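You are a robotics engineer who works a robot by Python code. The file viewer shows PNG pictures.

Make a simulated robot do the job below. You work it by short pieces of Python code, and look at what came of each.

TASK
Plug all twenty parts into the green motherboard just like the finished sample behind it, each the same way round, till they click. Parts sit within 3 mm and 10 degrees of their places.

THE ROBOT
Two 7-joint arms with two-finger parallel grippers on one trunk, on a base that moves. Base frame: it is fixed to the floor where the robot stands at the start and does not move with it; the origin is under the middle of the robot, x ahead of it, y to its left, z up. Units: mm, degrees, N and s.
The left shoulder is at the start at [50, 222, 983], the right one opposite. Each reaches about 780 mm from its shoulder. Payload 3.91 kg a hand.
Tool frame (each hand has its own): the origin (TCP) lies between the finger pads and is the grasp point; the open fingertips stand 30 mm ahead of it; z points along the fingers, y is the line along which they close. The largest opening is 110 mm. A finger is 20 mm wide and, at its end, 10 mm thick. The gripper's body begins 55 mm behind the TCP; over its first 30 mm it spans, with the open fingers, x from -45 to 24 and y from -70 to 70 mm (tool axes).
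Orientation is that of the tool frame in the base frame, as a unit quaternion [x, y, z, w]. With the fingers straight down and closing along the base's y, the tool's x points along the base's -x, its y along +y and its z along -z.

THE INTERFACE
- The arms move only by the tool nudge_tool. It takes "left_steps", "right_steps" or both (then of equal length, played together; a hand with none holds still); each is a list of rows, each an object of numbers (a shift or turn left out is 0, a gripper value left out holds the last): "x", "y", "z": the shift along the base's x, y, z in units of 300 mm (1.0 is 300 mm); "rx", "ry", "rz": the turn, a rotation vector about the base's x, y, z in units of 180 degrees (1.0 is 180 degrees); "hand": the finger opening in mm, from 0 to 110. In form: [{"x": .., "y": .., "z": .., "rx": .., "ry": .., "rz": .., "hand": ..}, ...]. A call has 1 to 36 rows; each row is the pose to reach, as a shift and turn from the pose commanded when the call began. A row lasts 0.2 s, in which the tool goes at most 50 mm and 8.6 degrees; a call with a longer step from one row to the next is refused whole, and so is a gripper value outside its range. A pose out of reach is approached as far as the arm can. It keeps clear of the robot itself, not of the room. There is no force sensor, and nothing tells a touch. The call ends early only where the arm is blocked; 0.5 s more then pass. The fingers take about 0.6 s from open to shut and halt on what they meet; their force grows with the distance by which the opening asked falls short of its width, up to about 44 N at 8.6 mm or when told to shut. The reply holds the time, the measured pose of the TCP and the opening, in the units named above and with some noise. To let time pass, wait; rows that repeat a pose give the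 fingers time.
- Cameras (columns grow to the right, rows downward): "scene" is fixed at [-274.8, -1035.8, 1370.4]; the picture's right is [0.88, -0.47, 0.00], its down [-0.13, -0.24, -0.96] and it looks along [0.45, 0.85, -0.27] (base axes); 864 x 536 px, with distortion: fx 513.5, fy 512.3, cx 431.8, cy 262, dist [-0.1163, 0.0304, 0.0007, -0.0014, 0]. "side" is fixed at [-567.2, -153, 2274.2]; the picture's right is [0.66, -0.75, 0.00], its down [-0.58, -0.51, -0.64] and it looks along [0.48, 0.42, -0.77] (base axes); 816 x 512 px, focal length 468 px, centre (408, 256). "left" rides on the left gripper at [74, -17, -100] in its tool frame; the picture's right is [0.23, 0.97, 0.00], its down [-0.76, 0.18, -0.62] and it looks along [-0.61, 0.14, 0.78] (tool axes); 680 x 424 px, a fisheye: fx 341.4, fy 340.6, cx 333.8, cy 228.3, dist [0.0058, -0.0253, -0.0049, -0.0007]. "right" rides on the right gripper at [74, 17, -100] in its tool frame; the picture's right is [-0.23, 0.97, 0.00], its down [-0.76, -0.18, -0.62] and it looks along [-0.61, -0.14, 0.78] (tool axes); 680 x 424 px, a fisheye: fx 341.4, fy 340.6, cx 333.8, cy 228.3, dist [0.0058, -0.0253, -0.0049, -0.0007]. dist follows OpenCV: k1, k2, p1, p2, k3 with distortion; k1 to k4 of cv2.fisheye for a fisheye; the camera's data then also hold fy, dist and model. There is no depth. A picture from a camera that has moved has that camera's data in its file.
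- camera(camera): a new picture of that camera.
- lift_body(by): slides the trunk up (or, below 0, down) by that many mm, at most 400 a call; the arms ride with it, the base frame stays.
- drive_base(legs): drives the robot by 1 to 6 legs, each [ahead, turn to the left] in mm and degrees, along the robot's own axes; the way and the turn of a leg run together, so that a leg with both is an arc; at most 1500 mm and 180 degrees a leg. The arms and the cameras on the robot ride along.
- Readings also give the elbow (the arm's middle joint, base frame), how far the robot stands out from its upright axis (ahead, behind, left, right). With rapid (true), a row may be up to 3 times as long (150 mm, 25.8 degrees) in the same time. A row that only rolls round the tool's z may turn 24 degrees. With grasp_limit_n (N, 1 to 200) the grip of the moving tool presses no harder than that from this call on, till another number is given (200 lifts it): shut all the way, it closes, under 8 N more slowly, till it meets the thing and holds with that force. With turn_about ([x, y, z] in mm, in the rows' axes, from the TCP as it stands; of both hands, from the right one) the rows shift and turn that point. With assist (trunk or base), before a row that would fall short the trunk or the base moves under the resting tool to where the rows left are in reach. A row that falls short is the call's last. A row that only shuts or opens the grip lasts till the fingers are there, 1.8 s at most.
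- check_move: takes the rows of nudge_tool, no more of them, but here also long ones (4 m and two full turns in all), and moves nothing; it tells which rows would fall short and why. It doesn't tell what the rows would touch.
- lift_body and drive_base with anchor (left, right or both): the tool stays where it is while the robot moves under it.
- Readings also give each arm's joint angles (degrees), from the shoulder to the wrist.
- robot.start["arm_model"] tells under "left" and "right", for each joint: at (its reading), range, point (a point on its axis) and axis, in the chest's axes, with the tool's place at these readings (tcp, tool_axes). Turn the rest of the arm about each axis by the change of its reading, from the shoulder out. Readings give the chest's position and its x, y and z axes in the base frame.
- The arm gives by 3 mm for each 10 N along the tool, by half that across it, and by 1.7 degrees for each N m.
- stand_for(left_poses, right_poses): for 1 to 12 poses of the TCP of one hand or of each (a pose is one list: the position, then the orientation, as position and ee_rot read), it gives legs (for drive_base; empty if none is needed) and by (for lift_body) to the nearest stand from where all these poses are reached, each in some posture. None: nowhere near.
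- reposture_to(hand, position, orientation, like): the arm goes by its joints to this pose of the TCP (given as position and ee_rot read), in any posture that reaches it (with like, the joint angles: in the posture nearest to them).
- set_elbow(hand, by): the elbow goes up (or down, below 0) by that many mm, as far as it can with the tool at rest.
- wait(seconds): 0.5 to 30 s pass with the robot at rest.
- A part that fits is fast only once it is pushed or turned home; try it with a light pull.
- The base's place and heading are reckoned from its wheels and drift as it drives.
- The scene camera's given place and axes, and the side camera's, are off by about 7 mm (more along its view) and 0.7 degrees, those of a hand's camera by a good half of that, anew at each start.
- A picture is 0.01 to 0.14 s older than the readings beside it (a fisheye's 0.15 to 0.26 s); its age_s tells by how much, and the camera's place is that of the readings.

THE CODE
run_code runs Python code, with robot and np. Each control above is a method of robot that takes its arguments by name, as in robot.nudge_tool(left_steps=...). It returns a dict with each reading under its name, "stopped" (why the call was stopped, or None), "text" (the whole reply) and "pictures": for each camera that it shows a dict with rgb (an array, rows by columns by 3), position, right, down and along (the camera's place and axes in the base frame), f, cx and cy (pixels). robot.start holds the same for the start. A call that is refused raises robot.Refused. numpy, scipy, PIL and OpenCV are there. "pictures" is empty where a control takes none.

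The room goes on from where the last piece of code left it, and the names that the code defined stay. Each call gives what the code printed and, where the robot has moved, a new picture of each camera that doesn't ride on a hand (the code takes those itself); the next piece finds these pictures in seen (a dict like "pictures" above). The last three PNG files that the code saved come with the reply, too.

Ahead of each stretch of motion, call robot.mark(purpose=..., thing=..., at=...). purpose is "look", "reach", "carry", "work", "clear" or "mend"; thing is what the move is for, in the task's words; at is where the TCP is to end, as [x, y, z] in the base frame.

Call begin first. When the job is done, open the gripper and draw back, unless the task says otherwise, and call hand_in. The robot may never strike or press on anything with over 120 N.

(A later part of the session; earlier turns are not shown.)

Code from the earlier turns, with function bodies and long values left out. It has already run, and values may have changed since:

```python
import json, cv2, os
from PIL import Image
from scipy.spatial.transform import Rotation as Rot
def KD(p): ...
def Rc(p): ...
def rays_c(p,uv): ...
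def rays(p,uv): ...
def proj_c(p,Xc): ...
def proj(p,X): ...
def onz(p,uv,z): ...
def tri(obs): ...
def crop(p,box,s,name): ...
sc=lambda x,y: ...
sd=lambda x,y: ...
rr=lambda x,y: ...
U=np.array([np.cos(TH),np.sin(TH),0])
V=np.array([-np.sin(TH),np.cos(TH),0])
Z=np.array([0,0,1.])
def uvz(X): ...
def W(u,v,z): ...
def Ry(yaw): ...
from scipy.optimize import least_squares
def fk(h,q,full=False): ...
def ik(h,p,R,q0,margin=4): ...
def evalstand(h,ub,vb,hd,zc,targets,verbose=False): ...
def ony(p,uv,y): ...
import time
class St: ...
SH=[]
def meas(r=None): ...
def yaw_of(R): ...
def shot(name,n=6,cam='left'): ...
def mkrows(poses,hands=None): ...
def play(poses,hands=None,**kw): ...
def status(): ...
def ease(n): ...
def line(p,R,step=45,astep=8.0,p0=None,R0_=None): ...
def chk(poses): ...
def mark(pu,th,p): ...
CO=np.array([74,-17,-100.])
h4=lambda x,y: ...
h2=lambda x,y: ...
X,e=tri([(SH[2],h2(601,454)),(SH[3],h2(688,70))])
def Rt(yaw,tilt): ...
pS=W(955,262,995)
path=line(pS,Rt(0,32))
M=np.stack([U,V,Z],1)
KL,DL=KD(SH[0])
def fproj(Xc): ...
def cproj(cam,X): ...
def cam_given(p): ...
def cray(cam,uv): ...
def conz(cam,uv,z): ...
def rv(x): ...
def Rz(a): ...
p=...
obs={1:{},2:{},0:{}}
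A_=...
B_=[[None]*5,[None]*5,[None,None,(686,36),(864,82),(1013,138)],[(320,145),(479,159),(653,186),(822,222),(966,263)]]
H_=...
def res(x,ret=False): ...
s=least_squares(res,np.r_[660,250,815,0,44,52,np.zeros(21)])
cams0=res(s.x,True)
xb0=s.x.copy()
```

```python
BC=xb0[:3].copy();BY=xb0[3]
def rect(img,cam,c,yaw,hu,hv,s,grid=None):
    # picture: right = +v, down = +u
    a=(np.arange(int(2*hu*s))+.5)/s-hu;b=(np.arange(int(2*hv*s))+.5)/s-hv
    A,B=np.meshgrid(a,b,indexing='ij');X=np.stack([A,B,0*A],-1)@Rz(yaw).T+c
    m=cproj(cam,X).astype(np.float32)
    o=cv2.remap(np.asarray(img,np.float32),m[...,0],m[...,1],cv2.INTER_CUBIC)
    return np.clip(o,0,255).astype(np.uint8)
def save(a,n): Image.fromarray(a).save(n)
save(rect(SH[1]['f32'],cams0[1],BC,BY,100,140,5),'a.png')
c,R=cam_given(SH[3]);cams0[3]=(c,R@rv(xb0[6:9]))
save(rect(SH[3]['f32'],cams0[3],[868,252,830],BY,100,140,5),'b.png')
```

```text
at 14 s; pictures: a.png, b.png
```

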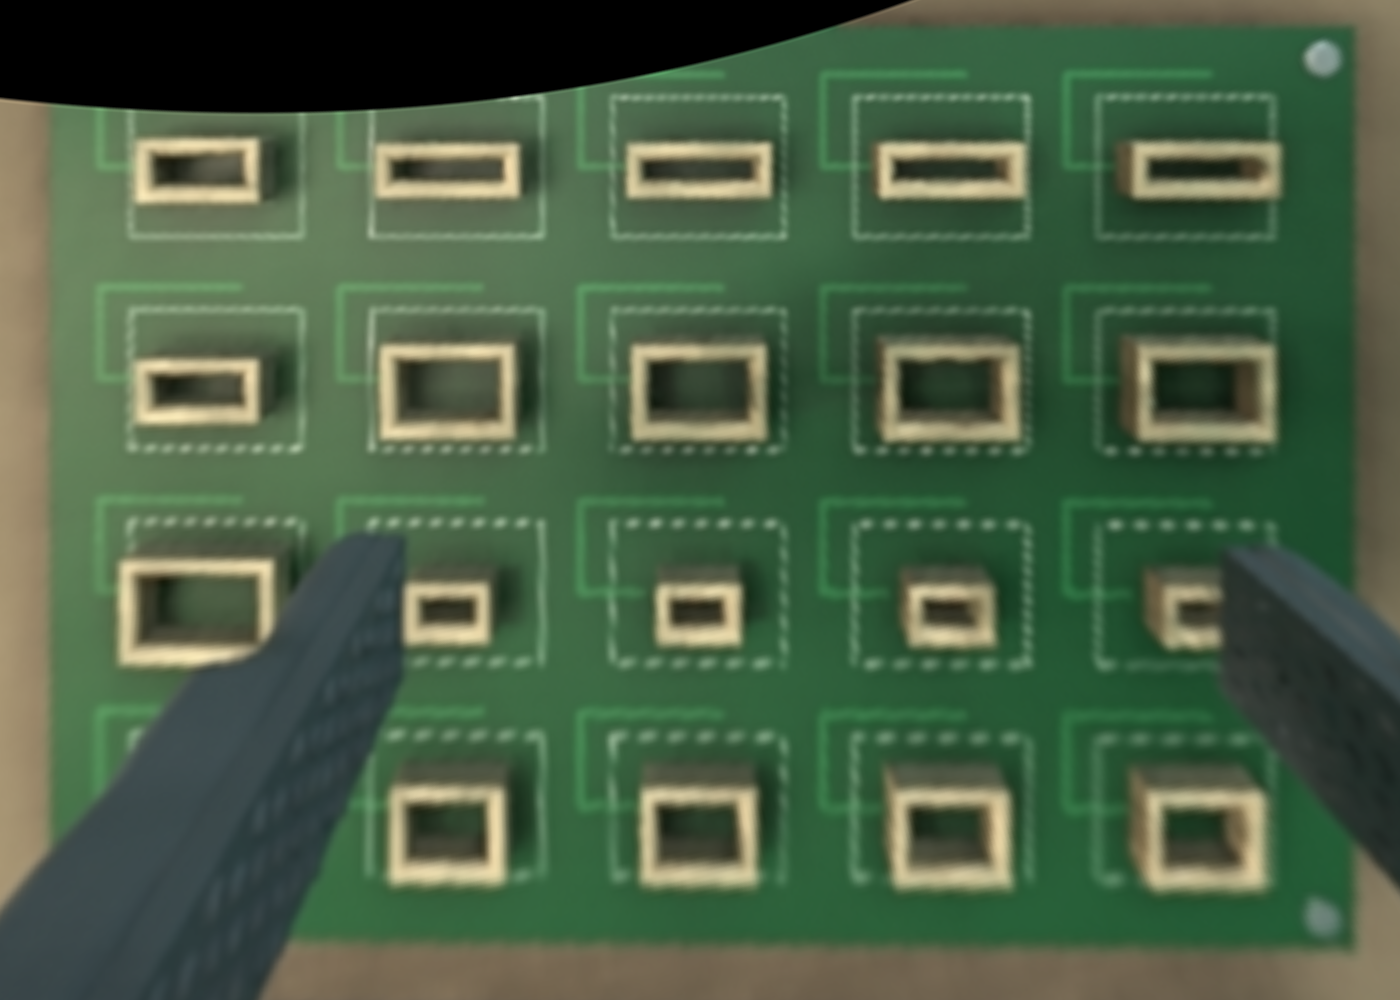

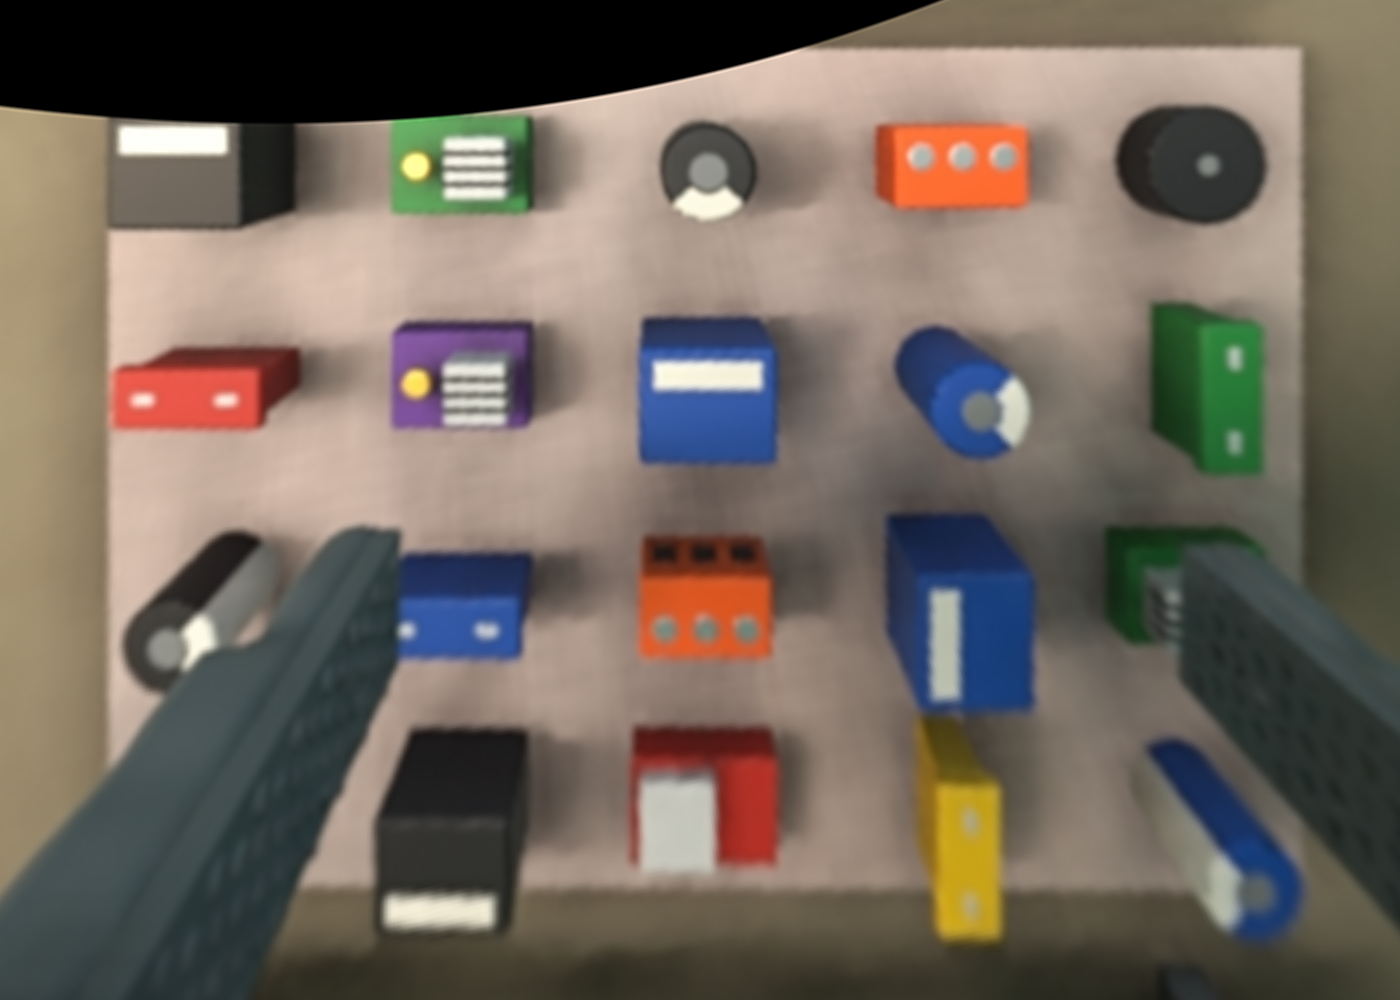

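```python
RE0=Rot.from_rotvec(np.radians([-32.5,-25.8,73.8])).as_matrix();TE0=np.array([74.5,-17.6,-101.5])
print(RE0.T)
def overlay(img,box,s,ptsets,name=None):
    a=np.array(Image.fromarray(np.clip(img,0,255).astype(np.uint8)).crop(box).resize((int((box[2]-box[0])*s),int((box[3]-box[1])*s)),Image.BICUBIC))
    for q,col,rad in ptsets:
        for x,y in np.asarray(q).reshape(-1,2):
            if np.isfinite(x+y) and abs(x)+abs(y)<5000: cv2.circle(a,(int(((x+.5-box[0])*s-.5)*16),int(((y+.5-box[1])*s-.5)*16)),int(rad*16),col,-1,cv2.LINE_AA,4)
    if name: save(a,name)
    return a
q=cproj((TE0,RE0),[[x,y,z] for x in(-10,10) for y in (-55,55) for z in (30,20,10,0,-10,-20,-30)])
g=lambda im:255*(im/255)**0.6
a=overlay(g(SH[1]['f32']),(100,120,240,280),5,[(q,(255,0,0),2)]);b=overlay(g(SH[1]['f32']),(425,170,565,330),5,[(q,(255,0,0),2)])
save(np.hstack([a,b]),'a.png')
a=overlay(g(SH[3]['f32']),(100,120,240,280),5,[]);b=overlay(g(SH[3]['f32']),(425,170,565,330),5,[])
save(np.hstack([a,b]),'b.png')
```

```text
[[ 0.23  0.97 -0.  ]
 [-0.76  0.18 -0.62]
 [-0.61  0.14  0.78]]
at 14 s; pictures: a.png, b.png
```

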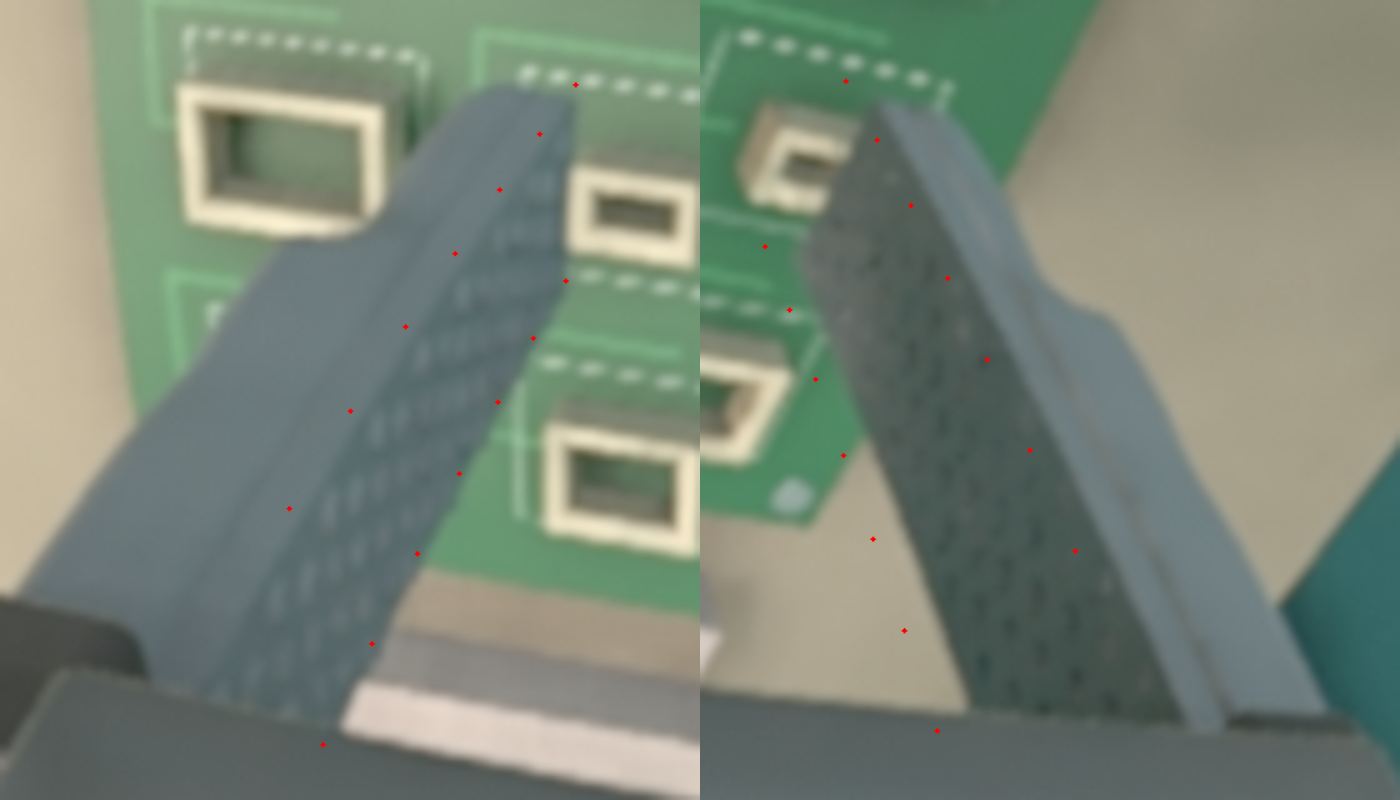

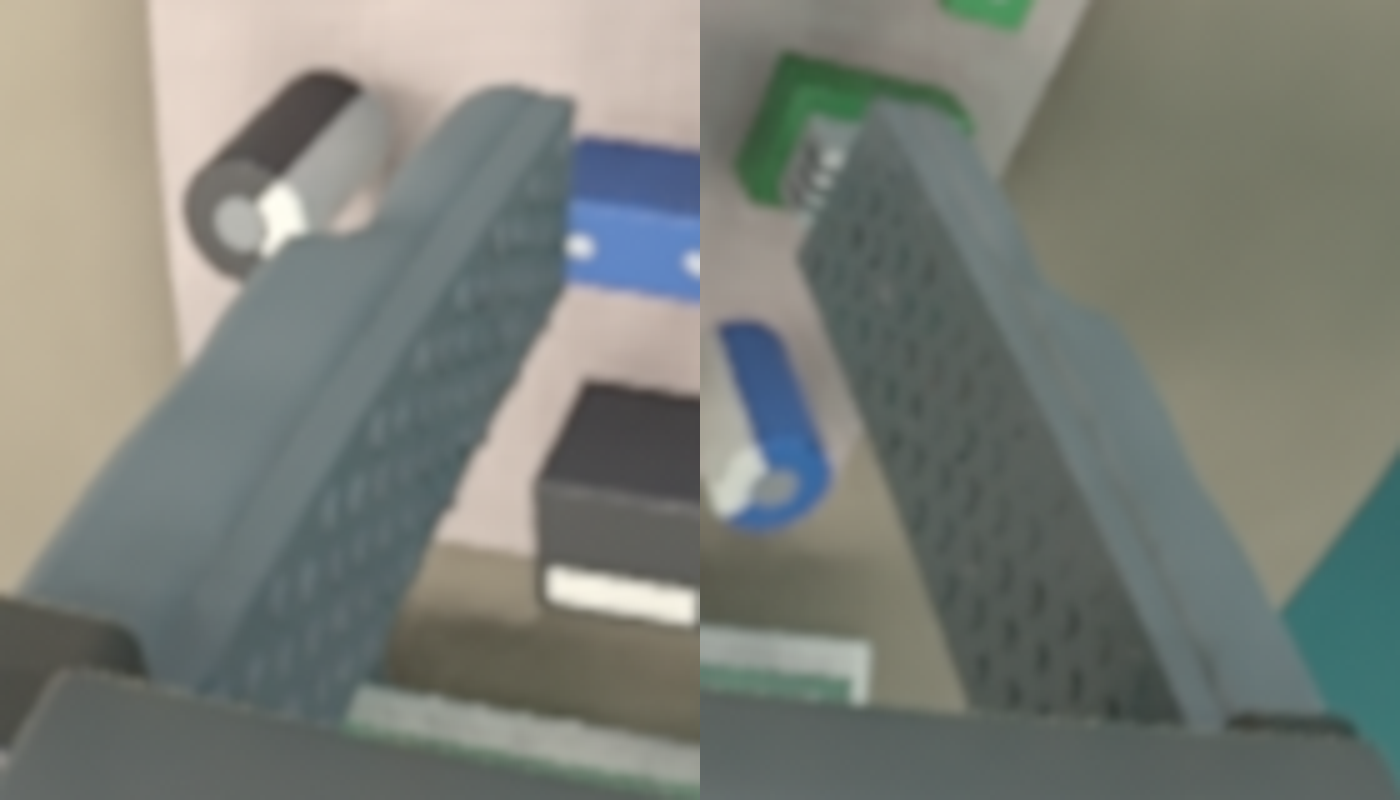

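```python
src=r'''
def samp(img,q):
    sh=q.shape[:-1];m=q.reshape(-1,2).astype(np.float32);n=len(m);pad=(-n)%1000
    m=np.r_[m,np.zeros((pad,2),np.float32)].reshape(-1,1000,2)
    o=cv2.remap(img,m[...,0],m[...,1],cv2.INTER_CUBIC if img.ndim==3 else cv2.INTER_NEAREST,borderMode=cv2.BORDER_CONSTANT)
    return o.reshape((-1,)+img.shape[2:])[:n].reshape(sh+img.shape[2:])
def measure(img,cam,P,T,R,ridge):
    q=cproj(cam,P);t=cproj(cam,P+0.1*T)-q;t/=np.linalg.norm(t,axis=1)[:,None]+1e-12;n=np.c_[-t[:,1],t[:,0]]
    K=int(np.ceil(R*4))+1;s=np.arange(-K-8,K+9)*0.25
    tt=np.array([-1.5,-.5,.5,1.5])
    pr=samp(img,q[:,None,None]+n[:,None,None]*s[None,:,None,None]+t[:,None,None]*tt[None,None,:,None]).mean(2)
    ge=np.linalg.norm(pr[:,11:-5]-pr[:,5:-11],axis=2)
    L=pr[...,0]*.6+pr[...,2]*.4
    gr=np.clip(2*L[:,8:-8]-L[:,:-16]-L[:,16:],0,None)*0.6
    g=np.where(ridge[:,None],gr,ge);s=s[8:-8]
    lm=(g[:,1:-1]>=g[:,:-2])&(g[:,1:-1]>g[:,2:])
    sc_=g[:,1:-1]*lm*np.exp(-.5*(s[1:-1]/(R*.7))**2);k=sc_.argmax(1)+1;i=np.arange(len(P))
    a,b,c=g[i,k-1],g[i,k],g[i,k+1];d=s[k]+0.25*np.clip(.5*(a-c)/(a-2*b+c-1e-9),-1,1)
    w=np.clip((b-5)/20,0,1)*(sc_.max(1)>0)
    return q+n*d[:,None],n,w,d
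def seg(a,b,n,m=0.15):
    a=np.array(a,float);b=np.array(b,float);t=np.linspace(m,1-m,n)[:,None]
    return np.c_[a+(b-a)*t,np.tile((b-a)/np.linalg.norm(b-a),(n,1))]
def rectE(x0,x1,y0,y1,z,nx,ny,m=.15):
    return np.r_[seg((x0,y0,z),(x1,y0,z),nx,m),seg((x0,y1,z),(x1,y1,z),nx,m),seg((x0,y0,z),(x0,y1,z),ny,m),seg((x1,y0,z),(x1,y1,z),ny,m)]
def boxE(x0,x1,y0,y1,z0,z1,nx,ny,nz,bottom=True):
    E=[rectE(x0,x1,y0,y1,z1,nx,ny)]
    if bottom:E.append(rectE(x0,x1,y0,y1,z0,nx,ny))
    if nz:E+=[seg((x,y,z0),(x,y,z1),nz,.22) for x in(x0,x1) for y in(y0,y1)]
    return np.concatenate(E)
def circE(x,y,z,r,n):
    a=(np.arange(n)+.5)*2*np.pi/n;return np.c_[x+r*np.cos(a),y+r*np.sin(a),z+0*a,-np.sin(a),np.cos(a),0*a]
def cylE(r,h,c,nz):
    d=np.hypot(c[0],c[1]);a=np.arctan2(c[1],c[0]);b=np.arccos(min(r/max(d,1e-6),1))
    return np.concatenate([circE(0,0,h,r,28),circE(0,0,0,r,20)]+[seg((r*np.cos(a+k*b),r*np.sin(a+k*b),0),(r*np.cos(a+k*b),r*np.sin(a+k*b),h),nz) for k in(-1,1)])
def partE(ty,d,c):
    if ty in('cap','buz'):
        E=[cylE(d[0]/2,d[2],c,10 if ty=='cap' else 5),circE(0,0,d[2]+d[4],d[3],12)]
        if ty=='cap':
            for k in(-1,1):
                a=np.radians(d[5]);e=np.array([k*np.sin(a),-np.cos(a),0]);o=np.array([k*d[6],0,d[2]+d[4]])
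                E.append(seg(o+e*4.8,o+e*7.0,4,0))
                e=np.array([k*np.sin(np.radians(d[7])),-np.cos(np.radians(d[7])),0])*(d[0]/2+.1)
                E.append(seg(e,e+[0,0,d[2]],10))
        return np.concatenate(E)
    hx,hy,h=d[0]/2,d[1]/2,d[2]
    E=[boxE(-hx,hx,-hy,hy,0,h,max(4,int(round(D0[ty][0]/2.2))),max(4,int(round(D0[ty][1]/2.2))),max(3,int(round(D0[ty][2]/2.5))))]
    if ty=='rel':E.append(rectE(d[3],d[4],-d[5],d[5],h+.15,2,9,.25))
    if ty=='ter':E+=[circE(d[3],k*d[4],h+d[6],d[5],10) for k in(-1,0,1)]
    if ty=='mod':E+=[circE(0,d[3],h+d[5],d[4],10),rectE(-d[6],d[6],d[7],d[8],h+d[9],0,5,.2)]
    if ty=='red':E.append(rectE(-d[3],d[3],d[4],d[5],h+d[6],7,6))
    return np.concatenate(E)
def partS(ty,d):
    if ty in('cap','buz'):return [('c',d[0]/2,0,d[2])]
    S_=[('b',np.array([-d[0]/2,-d[1]/2,0]),np.array([d[0]/2,d[1]/2,d[2]]))]
    if ty=='mod':S_.append(('b',np.array([-d[6],d[7],d[2]]),np.array([d[6],d[8],d[2]+d[9]])))
    if ty=='red':S_.append(('b',np.array([-d[3],d[4],d[2]]),np.array([d[3],d[5],d[2]+d[6]])))
    return S_
def hit(P,c,sol,pose,mg):
    t,R=pose;o=(P-t)@R;d=(c-t)@R-o;d=np.where(np.abs(d)<1e-9,1e-9,d)
    if sol[0]=='b':
        a=(sol[1]-mg-o)/d;b=(sol[2]+mg-o)/d;t0=np.minimum(a,b).max(1);t1=np.maximum(a,b).min(1)
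    else:
        r=sol[1]+mg;A=d[:,0]**2+d[:,1]**2;B=o[:,0]*d[:,0]+o[:,1]*d[:,1];C=o[:,0]**2+o[:,1]**2-r*r
        ds=B*B-A*C;q=np.sqrt(np.clip(ds,0,None));a=(sol[2]-mg-o[:,2])/d[:,2];b=(sol[3]+mg-o[:,2])/d[:,2]
        t0=np.maximum((-B-q)/A,np.minimum(a,b));t1=np.where(ds>0,np.minimum((-B+q)/A,np.maximum(a,b)),-9)
    return (t1>np.maximum(t0,0))&(t0<1)
def xf(E,pose): return E[:,:3]@pose[1].T+pose[0],E[:,3:]@pose[1].T
BASEMASK=np.zeros((424,680),np.uint8)
yy,xx=np.mgrid[:424,:680];BASEMASK[(np.hypot(xx-333.8,yy-228.3)<335)&(xx>5)&(xx<674)&(yy>4)]=1
cv2.fillPoly(BASEMASK,[np.array([(0,424),(0,300),(55,295),(88,232),(120,236),(134,254),(170,261),(250,275),(350,290),(470,305),(560,308),(680,330),(680,424)],np.int32)],0)
def fingerS(gap):
    S_=[]
    for k in(-1,1):
        for th,z0,z1,w in((10,-60,30,10),(15,-60,8,10.5),(20,-60,-12,10.5)):
            y=sorted([k*gap/2,k*(gap/2+th)]);S_.append(('b',np.array([-w,y[0],z0]),np.array([w,y[1],z1])))
    return S_
def tool_of(cam): R=cam[1]@RE.T;return (cam[0]-R@TE,R)
def cam_of(tool): return (tool[0]+tool[1]@TE,tool[1]@RE)
def visible(P,cam,gap,solids,own=(),fm=1.2):
    q=cproj(cam,P);ok=(samp(BASEMASK,q)>0)&(((P-cam[0])@cam[1])[:,2]>0)
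    if gap is not None:
        tl=tool_of(cam)
        for s_ in fingerS(gap): ok&=~hit(P,cam[0],s_,tl,fm)
    for s_,po in solids: ok&=~hit(P,cam[0],s_,po,1.3)
    for s_,po in own: ok&=~hit(P,cam[0],s_,po,-0.03)
    return ok
def uncrowd(P,T,cam,ok,dmin=2.8):
    q=cproj(cam,P);t=cproj(cam,P+0.1*T)-q;t/=np.linalg.norm(t,axis=1)[:,None]+1e-12
    i=np.where(ok)[0];D=q[i][None]-q[i][:,None];al=(D*t[i][:,None]).sum(2);ac=np.abs(D[...,0]*t[i][:,None,1]-D[...,1]*t[i][:,None,0])
    far=np.linalg.norm(np.cross(P[i][None]-P[i][:,None],T[i][:,None]),axis=2)>2.5
    bad=((np.abs(al)<3.5)&(ac<dmin)&(ac>0.5)&far&(np.abs(t[i]@t[i].T)>.8)).any(1)
    ok=ok.copy();ok[i[bad]]=False;return ok
def cellc(i,j,B): return np.array([(i-1.5)*B['pu'][0],(j-2)*B['pv'][0],0])
def boardE(B):
    E=[];rd=[];ce=[]
    for i in range(4):
        for j in range(5):
            c=np.r_[cellc(i,j,B),0,0,0];a,b=B['cell']/2
            e=rectE(-a,a,-b,b,-B['h'][0],8,10,.1)+c;E.append(e);rd+=[True]*len(e);ce+=[i*5+j]*len(e)
            a,b=B['s_'+SOCK[i][j]]/2
            e=rectE(-a,a,-b,b,0,4,6,.2)+c;E.append(e);rd+=[False]*len(e);ce+=[i*5+j]*len(e)
    return np.concatenate(E),np.array(rd),np.array(ce)
def sockS(B):
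    po=(B['pos'],Rz(B['yaw'][0]));o=[]
    for i in range(4):
        for j in range(5):
            c=cellc(i,j,B);a,b=B['s_'+SOCK[i][j]]/2;o.append((('b',c+[-a,-b,-B['h'][0]],c+[a,b,0]),po))
    return o
'''
open('lib1.py','w').write(src);exec(src)
SOCK=[['ter','fus','fus','fus','fus'],['ter','mod','mod','mod','mod'],['red','cap','cap','cap','cap'],['buz','rel','rel','rel','rel']]
WANT=[['orange','green','blue','red','yellow'],['orange','purple','green','green','purple'],['red','blue','black','blue','black'],['black','blue','black','black','blue']]
TRAY=[[('rel','black',0),('mod','green',0),('cap','black',90),('ter','orange',180),('buz','black',0)],
[('fus','red',0),('mod','purple',0),('rel','blue',0),('cap','blue',180),('fus','green',90)],
[('cap','black',180),('fus','blue',0),('ter','orange',0),('rel','blue',90),('mod','green',180)],
[('mod','purple',180),('rel','black',180),('red','red',0),('fus','yellow',90),('cap','blue',0)]]
RE=RE0@rv(xb0[6:9]);TE=TE0.copy()
# rough heights of the tray and the parts from two views
c2,c3=cams0[2],cams0[3]
def ctri(ob):
    A=np.zeros((3,3));b=np.zeros(3)
    for cam,uv in ob:
        d=cray(cam,uv)[0];Mm=np.eye(3)-np.outer(d,d);A+=Mm;b+=Mm@cam[0]
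    return np.linalg.solve(A,b)
for n,a,b in(('cap',(601,454),(688,70)),('buz',(888,475),(1024,170)),('screw',(757,455),(876,109)),('dot',(431,396),(465,34)),('relaystripe',(586,535),(655,213)),('fuse',(855,561),(991,287)),('relay base',(559,478),(617,168)),('bluecap',(723,571),(834,276))):
    print(n,ctri([(c2,h2(*a)),(c3,h2(*b))]))
print('traycorner',ctri([(cams0[0],h4(679,549)),(c3,h2(1094,124)),(cams0[1],h2(858,593))]),ctri([(cams0[0],h4(190,433)),(c2,h2(259,291))]))
```

```text
cap [801.23 251.24 842.16]
buz [798.88 352.79 829.02]
screw [798.1  301.97 832.39]
dot [803.   192.34 824.73]
relaystripe [840.39 252.23 838.93]
fuse [835.57 353.58 836.84]
relay base [836.27 239.8  815.73]
bluecap [844.78 303.09 842.17]
traycorner [773.68 379.04 816.59] [780.5  121.9  812.08]
at 14 s; pictures: none, as the robot has not moved
```

```python
src=r'''
def tool_read(p):
    Rr=M.T@p['mR'].as_matrix();tr=uvz(p['mp']);c,R=cam_given(p);R2=R@RE0.T
    Rm=Rot.from_matrix([Rr,R2]).mean().as_matrix()
    return (0.5*(tr+c-Rm@TE0),Rm)
def dpose(po,d): return (po[0]+d[:3],rv(d[3:])@po[1])
def fingerE(gap,w):
    E=[]
    for k in(-1,1):
        y=k*(gap/2+w[2]);E+=[seg((-w[0],y,30),(w[0],y,30),8),seg((-w[0],y,28),(-w[1],y,-15),16,0),seg((w[0],y,28),(w[1],y,-15),16,0)]
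    return np.concatenate(E)
def ppose(X,k,where):
    if where=='tray': x=X['t%d'%k];return (np.array([x[0],x[1],X['trayz'][0]]),Rz(x[2]))
    i,j=divmod(where,5);x=X['p%d'%k];Rb=Rz(X['yaw'][0])
    return (X['pos']+Rb@(cellc(i,j,X)+[x[0],x[1],x[3]]),Rb@Rz(x[2]))
def PT(k): return TRAY[k//5][k%5]
def trayE(X):
    x=X['tray'];return xf(rectE(-x[3]/2,x[3]/2,-x[4]/2,x[4]/2,0,40,60,.03),(np.array([x[0],x[1],X['trayz'][0]]),Rz(x[2])))
def objE(X,o,cam,p,state):
    if o=='board': return xf(boardE(X)[0],(X['pos'],Rz(X['yaw'][0])))
    if o=='tray': return trayE(X)
    if o=='fing': return xf(fingerE(p['gap'],X['fw']),p['_tool'])
    po=ppose(X,o,state[o]);ty=PT(o)[0]
    return xf(partE(ty,X['d_'+ty],(cam[0]-po[0])@po[1]),po)
def scene_solids(X,state):
    return {k:[(s_,ppose(X,k,w)) for s_ in partS(PT(k)[0],X['d_'+PT(k)[0]])] for k,w in state.items() if w is not None}
def match(X,p,cam,R,objs=None,extra=()):
    state=p['state'];sol=scene_solids(X,state);out={};socks=sockS(X)
    for o in objs or ['board','tray']+(['fing'] if p.get('fing') else [])+list(sol):
        P_,T_=objE(X,o,cam,p,state);rd=boardE(X)[1] if o=='board' else np.zeros(len(P_),bool)
        if o=='fing': ok=samp(BASEMASK,cproj(cam,P_))>0
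        else:
            ok=visible(P_,cam,p['gap'],[])
            if not ok.any(): continue
            oth=[s_ for k,v in sol.items() if k!=o for s_ in v]+list(extra)
            ii=np.where(ok)[0];ok[ii]=visible(P_[ii],cam,None,oth,sol.get(o,()))
            if o=='board':
                ii=np.where(ok&rd)[0]
                if len(ii): ok[ii]=visible(P_[ii],cam,None,socks)
            elif o!='tray': ok=uncrowd(P_,T_,cam,ok)
        ii=np.where(ok)[0]
        if len(ii)<3: continue
        q,n,w,d=measure(p['f32'],cam,P_[ii],T_[ii],R,rd[ii]);g=w>0
        if g.sum()>=3: out[o]=(ii[g],q[g],n[g],w[g])
    return out
def getcam(X,k):
    p=SH[k];tl=dpose(p['read'],X['c%d'%k]);p['_tool']=tl
    return (tl[0]+tl[1]@X['he_t'],tl[1]@RE0@rv(X['he_r']))
def deps(k,o,state):
    if o=='fing': return {'he_t','he_r','fw'}
    d={'he_t','he_r','c%d'%k}
    if o=='board': return d|{'pos','yaw','pu','pv','cell','h'}|{'s_'+t for t in D0}
    if o=='tray': return d|{'tray','trayz'}
    return d|{'d_'+PT(o)[0]}|({'t%d'%o,'trayz'} if state[o]=='tray' else {'p%d'%o,'pos','yaw','pu','pv'})
def bundle(ks,free,Rs,sig=0.6,objs=None,verbose=True):
    global RE,TE
    idx={};n=0
    for f in free: idx[f]=slice(n,n+len(X[f]));n+=len(X[f])
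    for R in Rs:
        RE=RE0@rv(X['he_r']);TE=X['he_t'].copy();H=np.zeros((n,n));g=np.zeros(n);st={}
        for k in ks:
            p=SH[k];cam=getcam(X,k);ms=match(X,p,cam,R,objs,p.get('extra',()));p['ms']=ms;rr_=[]
            for o,(ii,q,nn,w) in ms.items():
                def f():
                    cam=getcam(X,k);return ((cproj(cam,objE(X,o,cam,p,p['state'])[0][ii])-q)*nn).sum(1)
                r=f();J=[];cols=[]
                for nm in deps(k,o,p['state']):
                    if nm in idx:
                        for a in range(len(X[nm])):
                            X[nm][a]+=1e-3;J.append((f()-r)/1e-3);X[nm][a]-=1e-3;cols.append(idx[nm].start+a)
                rr_.append(r)
                if not J: continue
                J=np.array(J).T;ww=w/(1+(r/(0.25*R))**2)/sig**2
                H[np.ix_(cols,cols)]+=J.T@(J*ww[:,None]);g[cols]+=J.T@(r*ww)
            if rr_: rr_=np.concatenate(rr_);st[k]=(len(rr_),round(float(np.median(np.abs(rr_))),2))
            getcam(X,k)
        for f in free:
            m,s_=PR[f];i=np.arange(n)[idx[f]];H[i,i]+=1/s_**2;g[i]+=(X[f]-m)/s_**2
        dx=-np.linalg.solve(H,g)
        for f in free: X[f]+=dx[idx[f]]
    RE=RE0@rv(X['he_r']);TE=X['he_t'].copy()
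    if verbose: print('fit',st)
    C=np.sqrt(np.diag(np.linalg.inv(H)));return {f:C[idx[f]] for f in free}
def addp(n,m,s_,x0=None):
    m=np.atleast_1d(np.array(m,float));X[n]=m.copy() if x0 is None else np.array(x0,float);PR[n]=(m,np.broadcast_to(np.array(s_,float),m.shape).copy())
def show(k,box=(100,0,600,320),s=2.8,name='a.png',gamma=1):
    p=SH[k];cam=getcam(X,k);ps=[]
    for o,(ii,q,nn,w) in p['ms'].items(): ps.append((cproj(cam,objE(X,o,cam,p,p['state'])[0][ii]),(255,0,255),1.1))
    return overlay(255*(p['f32'].clip(0,255)/255)**gamma,box,s,ps,name)
'''
open('lib2.py','w').write(src);exec(src)
D0={'rel':[22,26,25,-8.5,-3,10.5],'fus':[12,30,22],'ter':[16,26,18,2.5,8,2.7,.5],'mod':[20,28,9,-9,3,2,6,-3,9,6],'red':[22,30,10,9,-13,1,3],'cap':[17,17,29,3.5,.2,45,0,45],'buz':[23,23,16,2,.2]}
X={};PR={}
for t,d in D0.items(): addp('d_'+t,d,2.)
PR['d_cap'][1][[5,7]]=10;PR['d_cap'][1][4]=.3;PR['d_buz'][1][4]=.3
for t,d in {'ter':(13,25),'fus':(11,29),'mod':(19,27),'red':(21,31),'cap':(13,17),'rel':(19,23),'buz':(13,19)}.items(): addp('s_'+t,d,2)
addp('pos',BC,20);addp('yaw',BY,5);addp('pu',44,1);addp('pv',50,1);addp('cell',(29.3,35.8),2);addp('h',6.7,2)
addp('he_t',TE0,4);addp('he_r',[0,0,0],.6,xb0[6:9]);addp('fw',[10,10,0],[.5,.5,.2]);addp('trayz',813,10)
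tc=np.array([864,251.5,0]);addp('tray',[864,251.5,BY,182,258],10)
for k in range(20):
    i,j=divmod(k,5);c=tc+Rz(BY)@[(i-1.5)*42.5,(j-2)*51,0];addp('t%d'%k,[c[0],c[1],BY+PT(k)[2]],[5,5,2])
STATE={k:'tray' for k in range(20)}
def reg(k,fing=False):
    p=SH[k];p['read']=tool_read(p);p.setdefault('state',dict(STATE));p['fing']=fing;addp('c%d'%k,np.zeros(6),[.6,.6,.6,.12,.12,.12])
for k in range(5): reg(k,k in(1,2,3))
for k in range(4):
    c=cams0[k];R=c[1]@(RE0@rv(X['he_r'])).T;X['c%d'%k]=np.r_[c[0]-R@TE0-SH[k]['read'][0],np.degrees(Rot.from_matrix(R@SH[k]['read'][1].T).as_rotvec())]
# mount from the pad corners first
fq=np.array([(100+577/5,120+100/5),(100+568/5,120+287/5),(425+180/5,170+102/5),(425+97/5,170+258/5)])-.4
fP=np.array([(10,-55,30),(-10,-55,30),(10,55,30),(-10,55,30.)])
s=least_squares(lambda t:(cproj((t,RE0@rv(X['he_r'])),fP)-fq).ravel(),TE0);print(s.x,s.fun)
dT=s.x-TE0;X['he_t']=s.x.copy();sh=SH[1]['read'][1]@dT;print(sh)
X['pos']+=sh;X['trayz']+=sh[2];X['tray'][:2]+=sh[:2]
for k in range(20): X['t%d'%k][:2]+=sh[:2]
bundle([1,2,0],['pos','yaw','pu','pv','cell','h','c0','c1','c2','he_t','he_r','fw']+['s_'+t for t in D0],[3,3,2,2,1.5],objs=['board','fing'][:1])
for k in ['pos','yaw','pu','pv','cell','h','c0','c1','c2','he_t','he_r']+['s_'+t for t in D0]: print(k,X[k])
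SH[3]['ms']=match(X,SH[3],getcam(X,3),3);show(3,name='a.png');show(1,name='b.png');
```

```text
[ 71.86 -21.47 -97.22] [ 0.54 -1.7  -0.09  1.59 -0.07 -1.06 -0.5   1.35]
[ 2.62 -3.88 -4.28]
fit {1: (879, 0.11), 2: (498, 0.09), 0: (790, 0.39)}
pos [656.6  246.5  820.06]
yaw [1.34]
pu [44.18]
pv [50.18]
cell [28.95 35.68]
h [7.76]
c0 [ 0.07  0.02  0.04  0.02 -0.02 -0.09]
c1 [ 0.14  0.36 -0.43 -0.01 -0.01  0.31]
c2 [-0.21 -0.37  0.39  0.01  0.04 -0.2 ]
he_t [  74.41  -17.65 -101.44]
he_r [ 0.26  0.59 -0.13]
s_rel [19.1 23. ]
s_fus [11.02 28.94]
s_ter [12.81 24.8 ]
s_mod [18.92 27.  ]
s_red [20.96 31.3 ]
s_cap [11.95 16.93]
s_buz [12.7  19.23]
at 14 s; pictures: a.png, b.png
```

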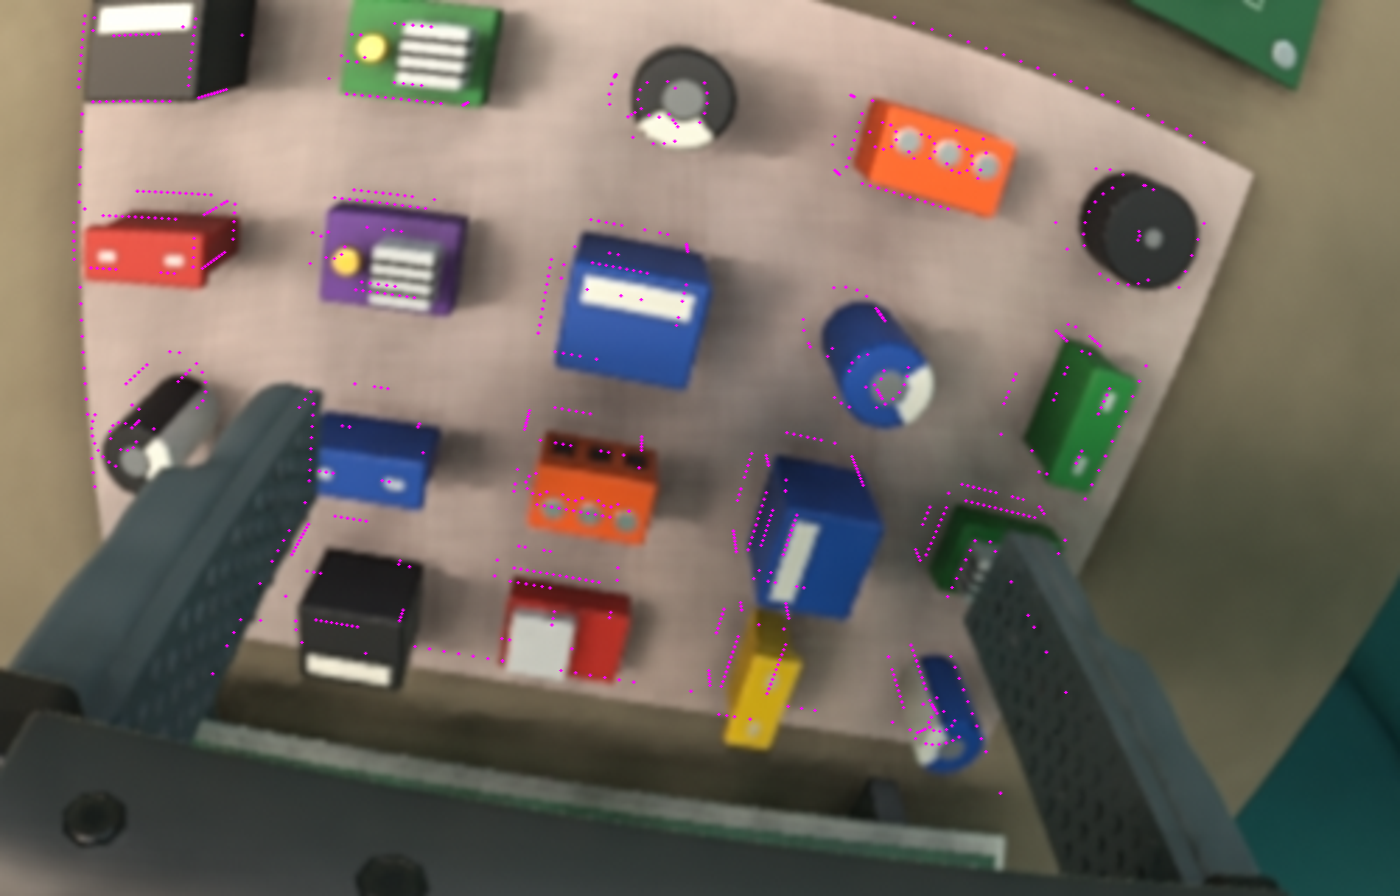

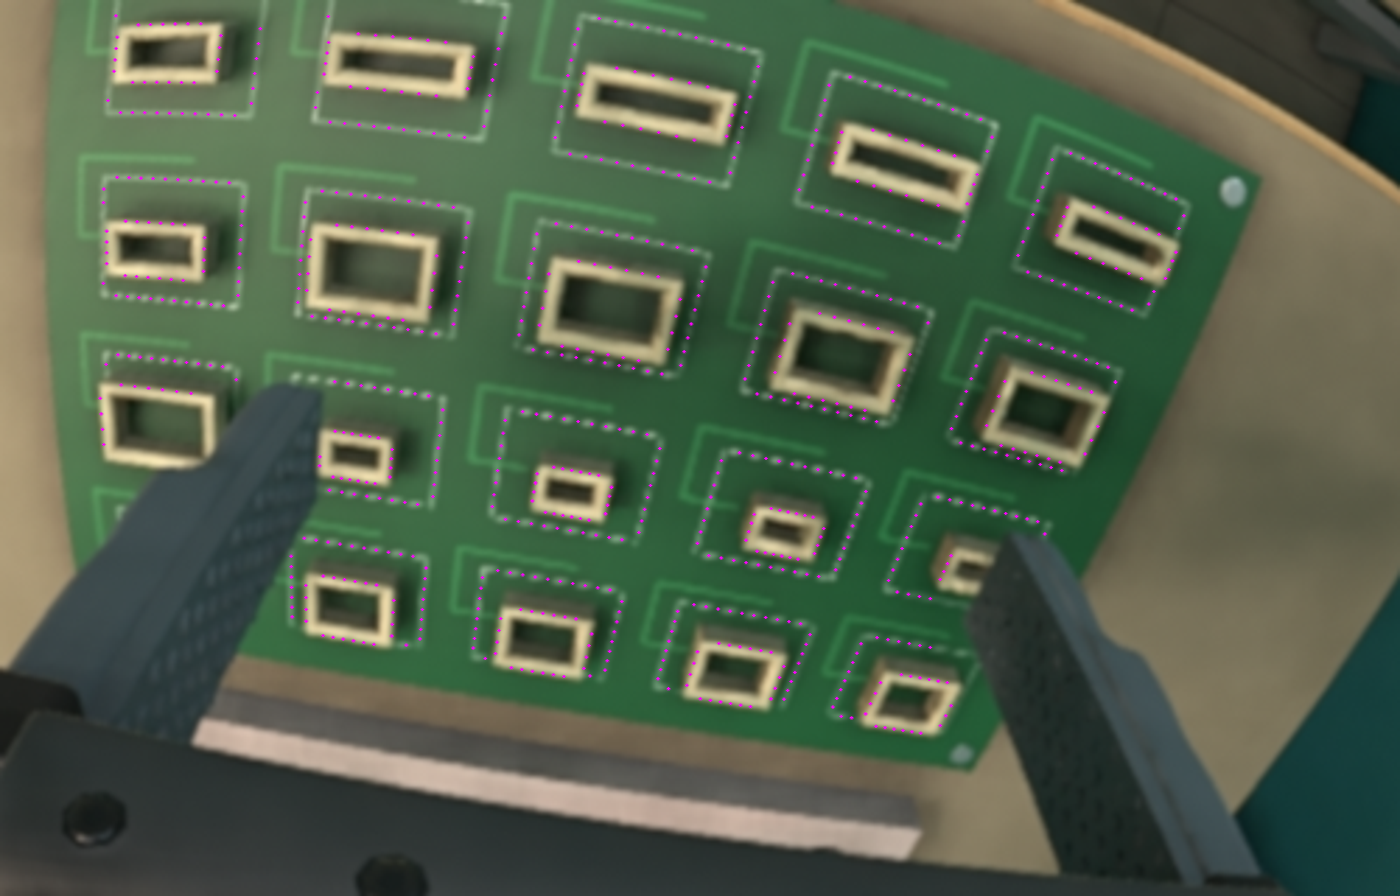

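```python
PR['pu']=(np.array([44.]),np.array([.01]));PR['pv']=(np.array([50.]),np.array([.01]))
dT=np.array([71.86,-21.47,-97.22])-X['he_t'];X['he_t']+=dT;X['pos']+=SH[1]['read'][1]@dT;X['fw'][:]=[9.4,10,0];PR['fw']=(np.array([9.5,10,0]),np.array([.7,.7,.1]))
BF=['pos','yaw','pu','pv','cell','h']+['s_'+t for t in D0]
bundle([1,2,0],BF+['c0','c1','c2','he_t','he_r','fw'],[3,3,2,2,1.5],objs=['board','fing'])
print(X['he_t'],X['he_r'],X['fw'],X['pos'],X['h'])
X['trayz'][:]=X['pos'][2]-6
tops={1:(500,35),2:(688,70),3:(873,117),4:(1024,170),5:(300,184),6:(477,187),7:(650,233),8:(834,276),9:(981,310),10:(296,328),11:(457,341),12:(621,362),13:(779,404),16:(450,465),17:(602,457),18:(744,503),19:(880,533)}
cam=getcam(X,3);Q={k:conz(cam,h2(*v),X['trayz'][0]+D0[PT(k)[0]][2])[0] for k,v in tops.items()}
Am=np.array([[1,k//5-1.5,k%5-2] for k in Q]);co=np.linalg.lstsq(Am,np.array(list(Q.values()))[:,:2],rcond=None)[0];print(co)
for k in range(20):
    gpos=np.array([1,k//5-1.5,k%5-2])@co
    if k in Q: print(k,PT(k),Q[k][:2]-gpos,end='; ')
    X['t%d'%k][:2]=Q[k][:2] if k in Q else gpos;PR['t%d'%k][0][:2]=gpos;PR['t%d'%k][1][:]=[2,2,1.5]
X['tray'][:2]=co[0];print();print(conz(cam,[h2(1094,124),h2(258,150),h2(600,490)],X['trayz'][0]))
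SH[3]['ms']=match(X,SH[3],getcam(X,3),3);show(3,name='a.png');
```

```text
fit {1: (968, 0.11), 2: (577, 0.09), 0: (868, 0.38)}
[ 71.9  -19.93 -97.34] [0.31 0.42 0.18] [9.63 9.49 0.01] [658.85 243.99 816.84] [7.75]
[[870.41 249.17]
 [ 44.3    0.79]
 [ -0.96  50.14]]
1 ('mod', 'green', 0) [-0.21  0.49]; 2 ('cap', 'black', 90) [-0.21 -0.03]; 3 ('ter', 'orange', 180) [0.37 0.01]; 4 ('buz', 'black', 0) [-0.15 -0.3 ]; 5 ('fus', 'red', 0) [ 0.01 -0.23]; 6 ('mod', 'purple', 0) [ 0.1  -0.23]; 7 ('rel', 'blue', 0) [ 0.21 -0.05]; 8 ('cap', 'blue', 180) [-0.31 -0.08]; 9 ('fus', 'green', 90) [0.24 0.86]; 10 ('cap', 'black', 180) [-0.99  0.14]; 11 ('fus', 'blue', 0) [-0.17  0.34]; 12 ('ter', 'orange', 0) [ 0.33 -0.21]; 13 ('rel', 'blue', 90) [ 0.92 -1.31]; 16 ('rel', 'black', 180) [1.32 0.01]; 17 ('red', 'red', 0) [-0.51  0.12]; 18 ('fus', 'yellow', 90) [0.18 0.27]; 19 ('cap', 'blue', 0) [-1.13  0.2 ]; 
[[777.68 376.57 810.84]
 [847.13 120.3  810.84]
 [960.17 253.02 810.84]]
at 14 s; pictures: a.png
```

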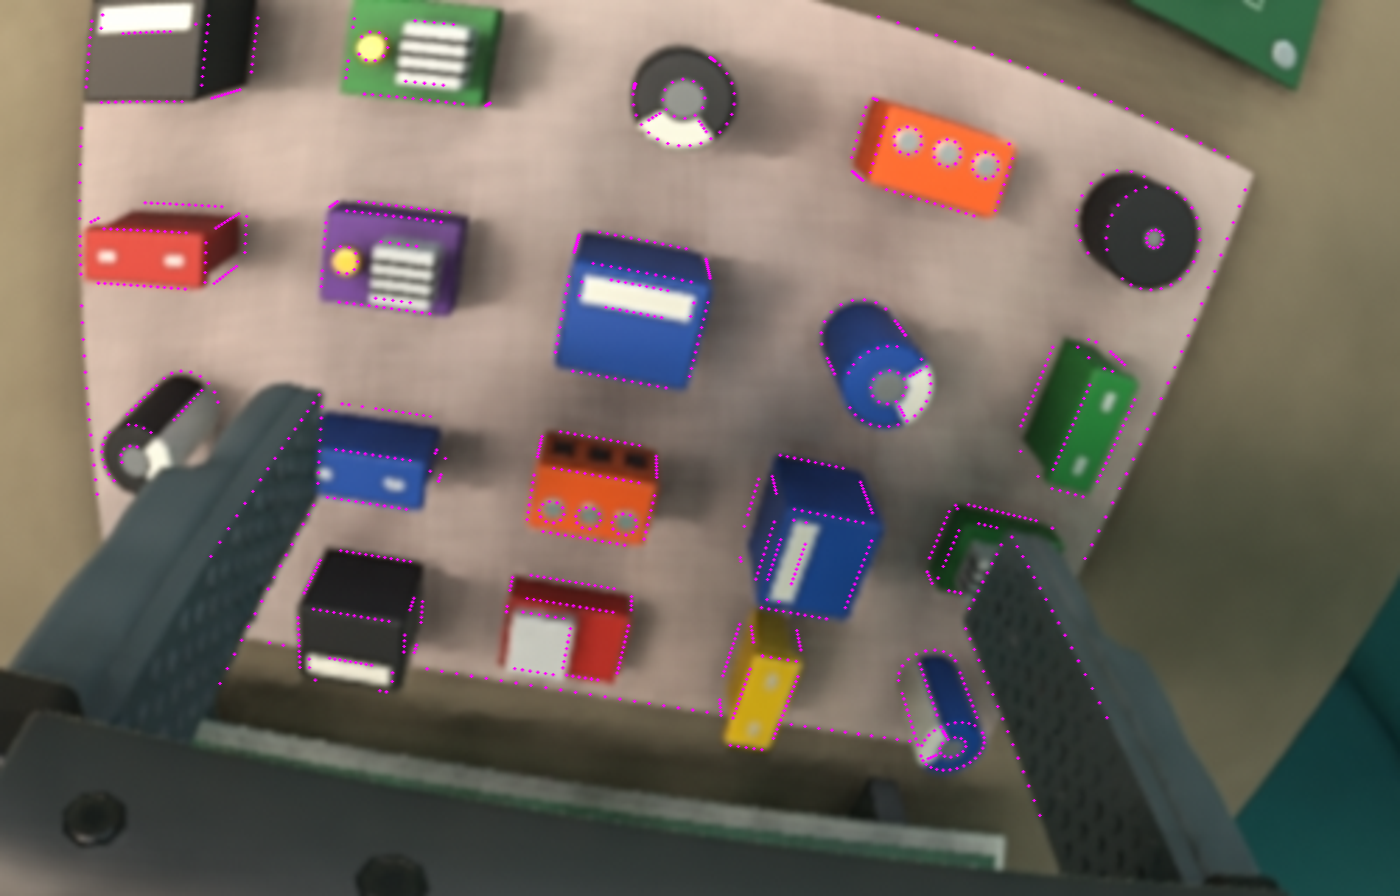

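```python
X['d_fus'][:]=[11,30,19];X['d_rel'][:]=[22,26,24,-8.5,-3,10.5];X['d_cap'][0]=16.5;X['d_cap'][2]=29.5;X['d_mod'][2]=9.5
for k in range(20): X['t%d'%k][:2]=PR['t%d'%k][0][:2]=np.array([870.4,249.2])+(Rz(1.3)@[(k//5-1.5)*44,(k%5-2)*50,0])[:2]
X['tray'][:]=[870.3,249.2,1.3,181,258];PR['tray'][0][:]=X['tray']
TF=['trayz','tray']+['t%d'%k for k in range(20)]+['d_'+t for t in D0]
t0=time.time()
bundle([2,3],TF,[5,4,3,3])
sd_=bundle([0,1,2,3],BF+TF+['c0','c1','c2','c3','he_t','he_r','fw'],[3,2,2,1.5,1.5])
print(time.time()-t0)
for k in ['pos','yaw','h','cell','trayz','tray','he_t','he_r','fw','c0','c1','c2','c3']+['d_'+t for t in D0]: print(k,X[k],sd_[k])
def traydev():
    x=X['tray']
    for k in range(20): print(k,PT(k)[:2],np.r_[(Rz(-x[2])@np.r_[X['t%d'%k][:2]-x[:2],0])[:2]-[(k//5-1.5)*44,(k%5-2)*50],X['t%d'%k][2]-x[2]-PT(k)[2]],end='\n' if k%3==2 else '; ')
traydev()
show(3,name='a.png');
```

```text
fit {2: (1177, 0.18), 3: (1462, 0.24)}
fit {0: (1645, 0.32), 1: (1020, 0.11), 2: (1161, 0.13), 3: (1427, 0.18)}
27.94871163368225
pos [659.33 244.46 816.73] [0.3  0.35 0.42]
yaw [1.11] [0.09]
h [7.76] [0.07]
cell [28.83 35.55] [0.04 0.05]
trayz [811.81] [0.48]
tray [869.4  248.58   1.06 180.57 256.39] [0.33 0.32 0.1  0.26 0.31]
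he_t [ 71.75 -20.08 -97.35] [0.19 0.23 0.27]
he_r [0.32 0.48 0.12] [0.07 0.08 0.06]
fw [ 9.55  9.48 -0.02] [0.08 0.06 0.1 ]
c0 [ 0.16  0.16  0.4   0.   -0.07 -0.04] [0.52 0.52 0.46 0.07 0.07 0.06]
c1 [ 0.64  1.01 -0.3  -0.04 -0.07  0.36] [0.28 0.34 0.34 0.06 0.07 0.06]
c2 [ 0.08 -0.06  0.4  -0.03  0.07 -0.15] [0.3  0.28 0.33 0.06 0.07 0.06]
c3 [-0.45 -0.05 -0.5  -0.07  0.1   0.02] [0.29 0.31 0.34 0.07 0.08 0.06]
d_rel [21.31 25.39 24.98 -8.6  -3.17 10.27] [0.1  0.08 0.14 0.09 0.08 0.1 ]
d_fus [11.7  27.83 17.67] [0.09 0.25 0.17]
d_ter [15.68 25.67 16.66  1.98  7.99  2.42  0.63] [0.1  0.11 0.16 0.09 0.09 0.05 0.16]
d_mod [20.06 27.57  8.59 -8.12  2.63  2.79  5.77 -3.    9.    8.29] [0.11 0.26 0.16 0.17 0.07 0.25 0.1  2.   2.   0.24]
d_red [ 21.82  29.57   8.81   9.04 -13.     2.05   4.18] [0.32 0.25 0.29 0.18 2.   0.21 0.32]
d_cap [17.62 17.   27.12  3.65  0.5  48.25  0.46 51.03] [0.08 2.   0.16 0.06 0.14 3.98 0.63 1.19]
d_buz [23.28 23.   13.12  2.01  0.31] [0.19 2.   0.3  0.1  0.21]
0 ('rel', 'black') [ 0.66 -0.64  0.76]; 1 ('mod', 'green') [ 0.54 -0.54  0.05]; 2 ('cap', 'black') [ 0.49 -0.14  0.24]
3 ('ter', 'orange') [ 0.23  0.02 -0.35]; 4 ('buz', 'black') [0.16 0.3  0.19]; 5 ('fus', 'red') [ 1.9  -0.39  0.64]
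6 ('mod', 'purple') [ 0.73 -0.41  0.09]; 7 ('rel', 'blue') [ 0.47 -0.15  0.09]; 8 ('cap', 'blue') [ 0.47  0.18 -0.18]
9 ('fus', 'green') [0.79 2.07 0.61]; 10 ('cap', 'black') [ 0.91 -0.14  0.04]; 11 ('fus', 'blue') [ 2.37 -0.95  0.13]
12 ('ter', 'orange') [ 0.62 -0.06 -0.16]; 13 ('rel', 'blue') [ 0.53 -0.01  1.05]; 14 ('mod', 'green') [0.49 0.11 0.14]
15 ('mod', 'purple') [-0.48 -0.58 -0.36]; 16 ('rel', 'black') [ 0.77  0.1  -0.97]; 17 ('red', 'red') [0.61 0.07 0.31]
18 ('fus', 'yellow') [2.31 1.32 0.68]; 19 ('cap', 'blue') [ 0.62  0.13 -0.22];
at 14 s; pictures: a.png
```

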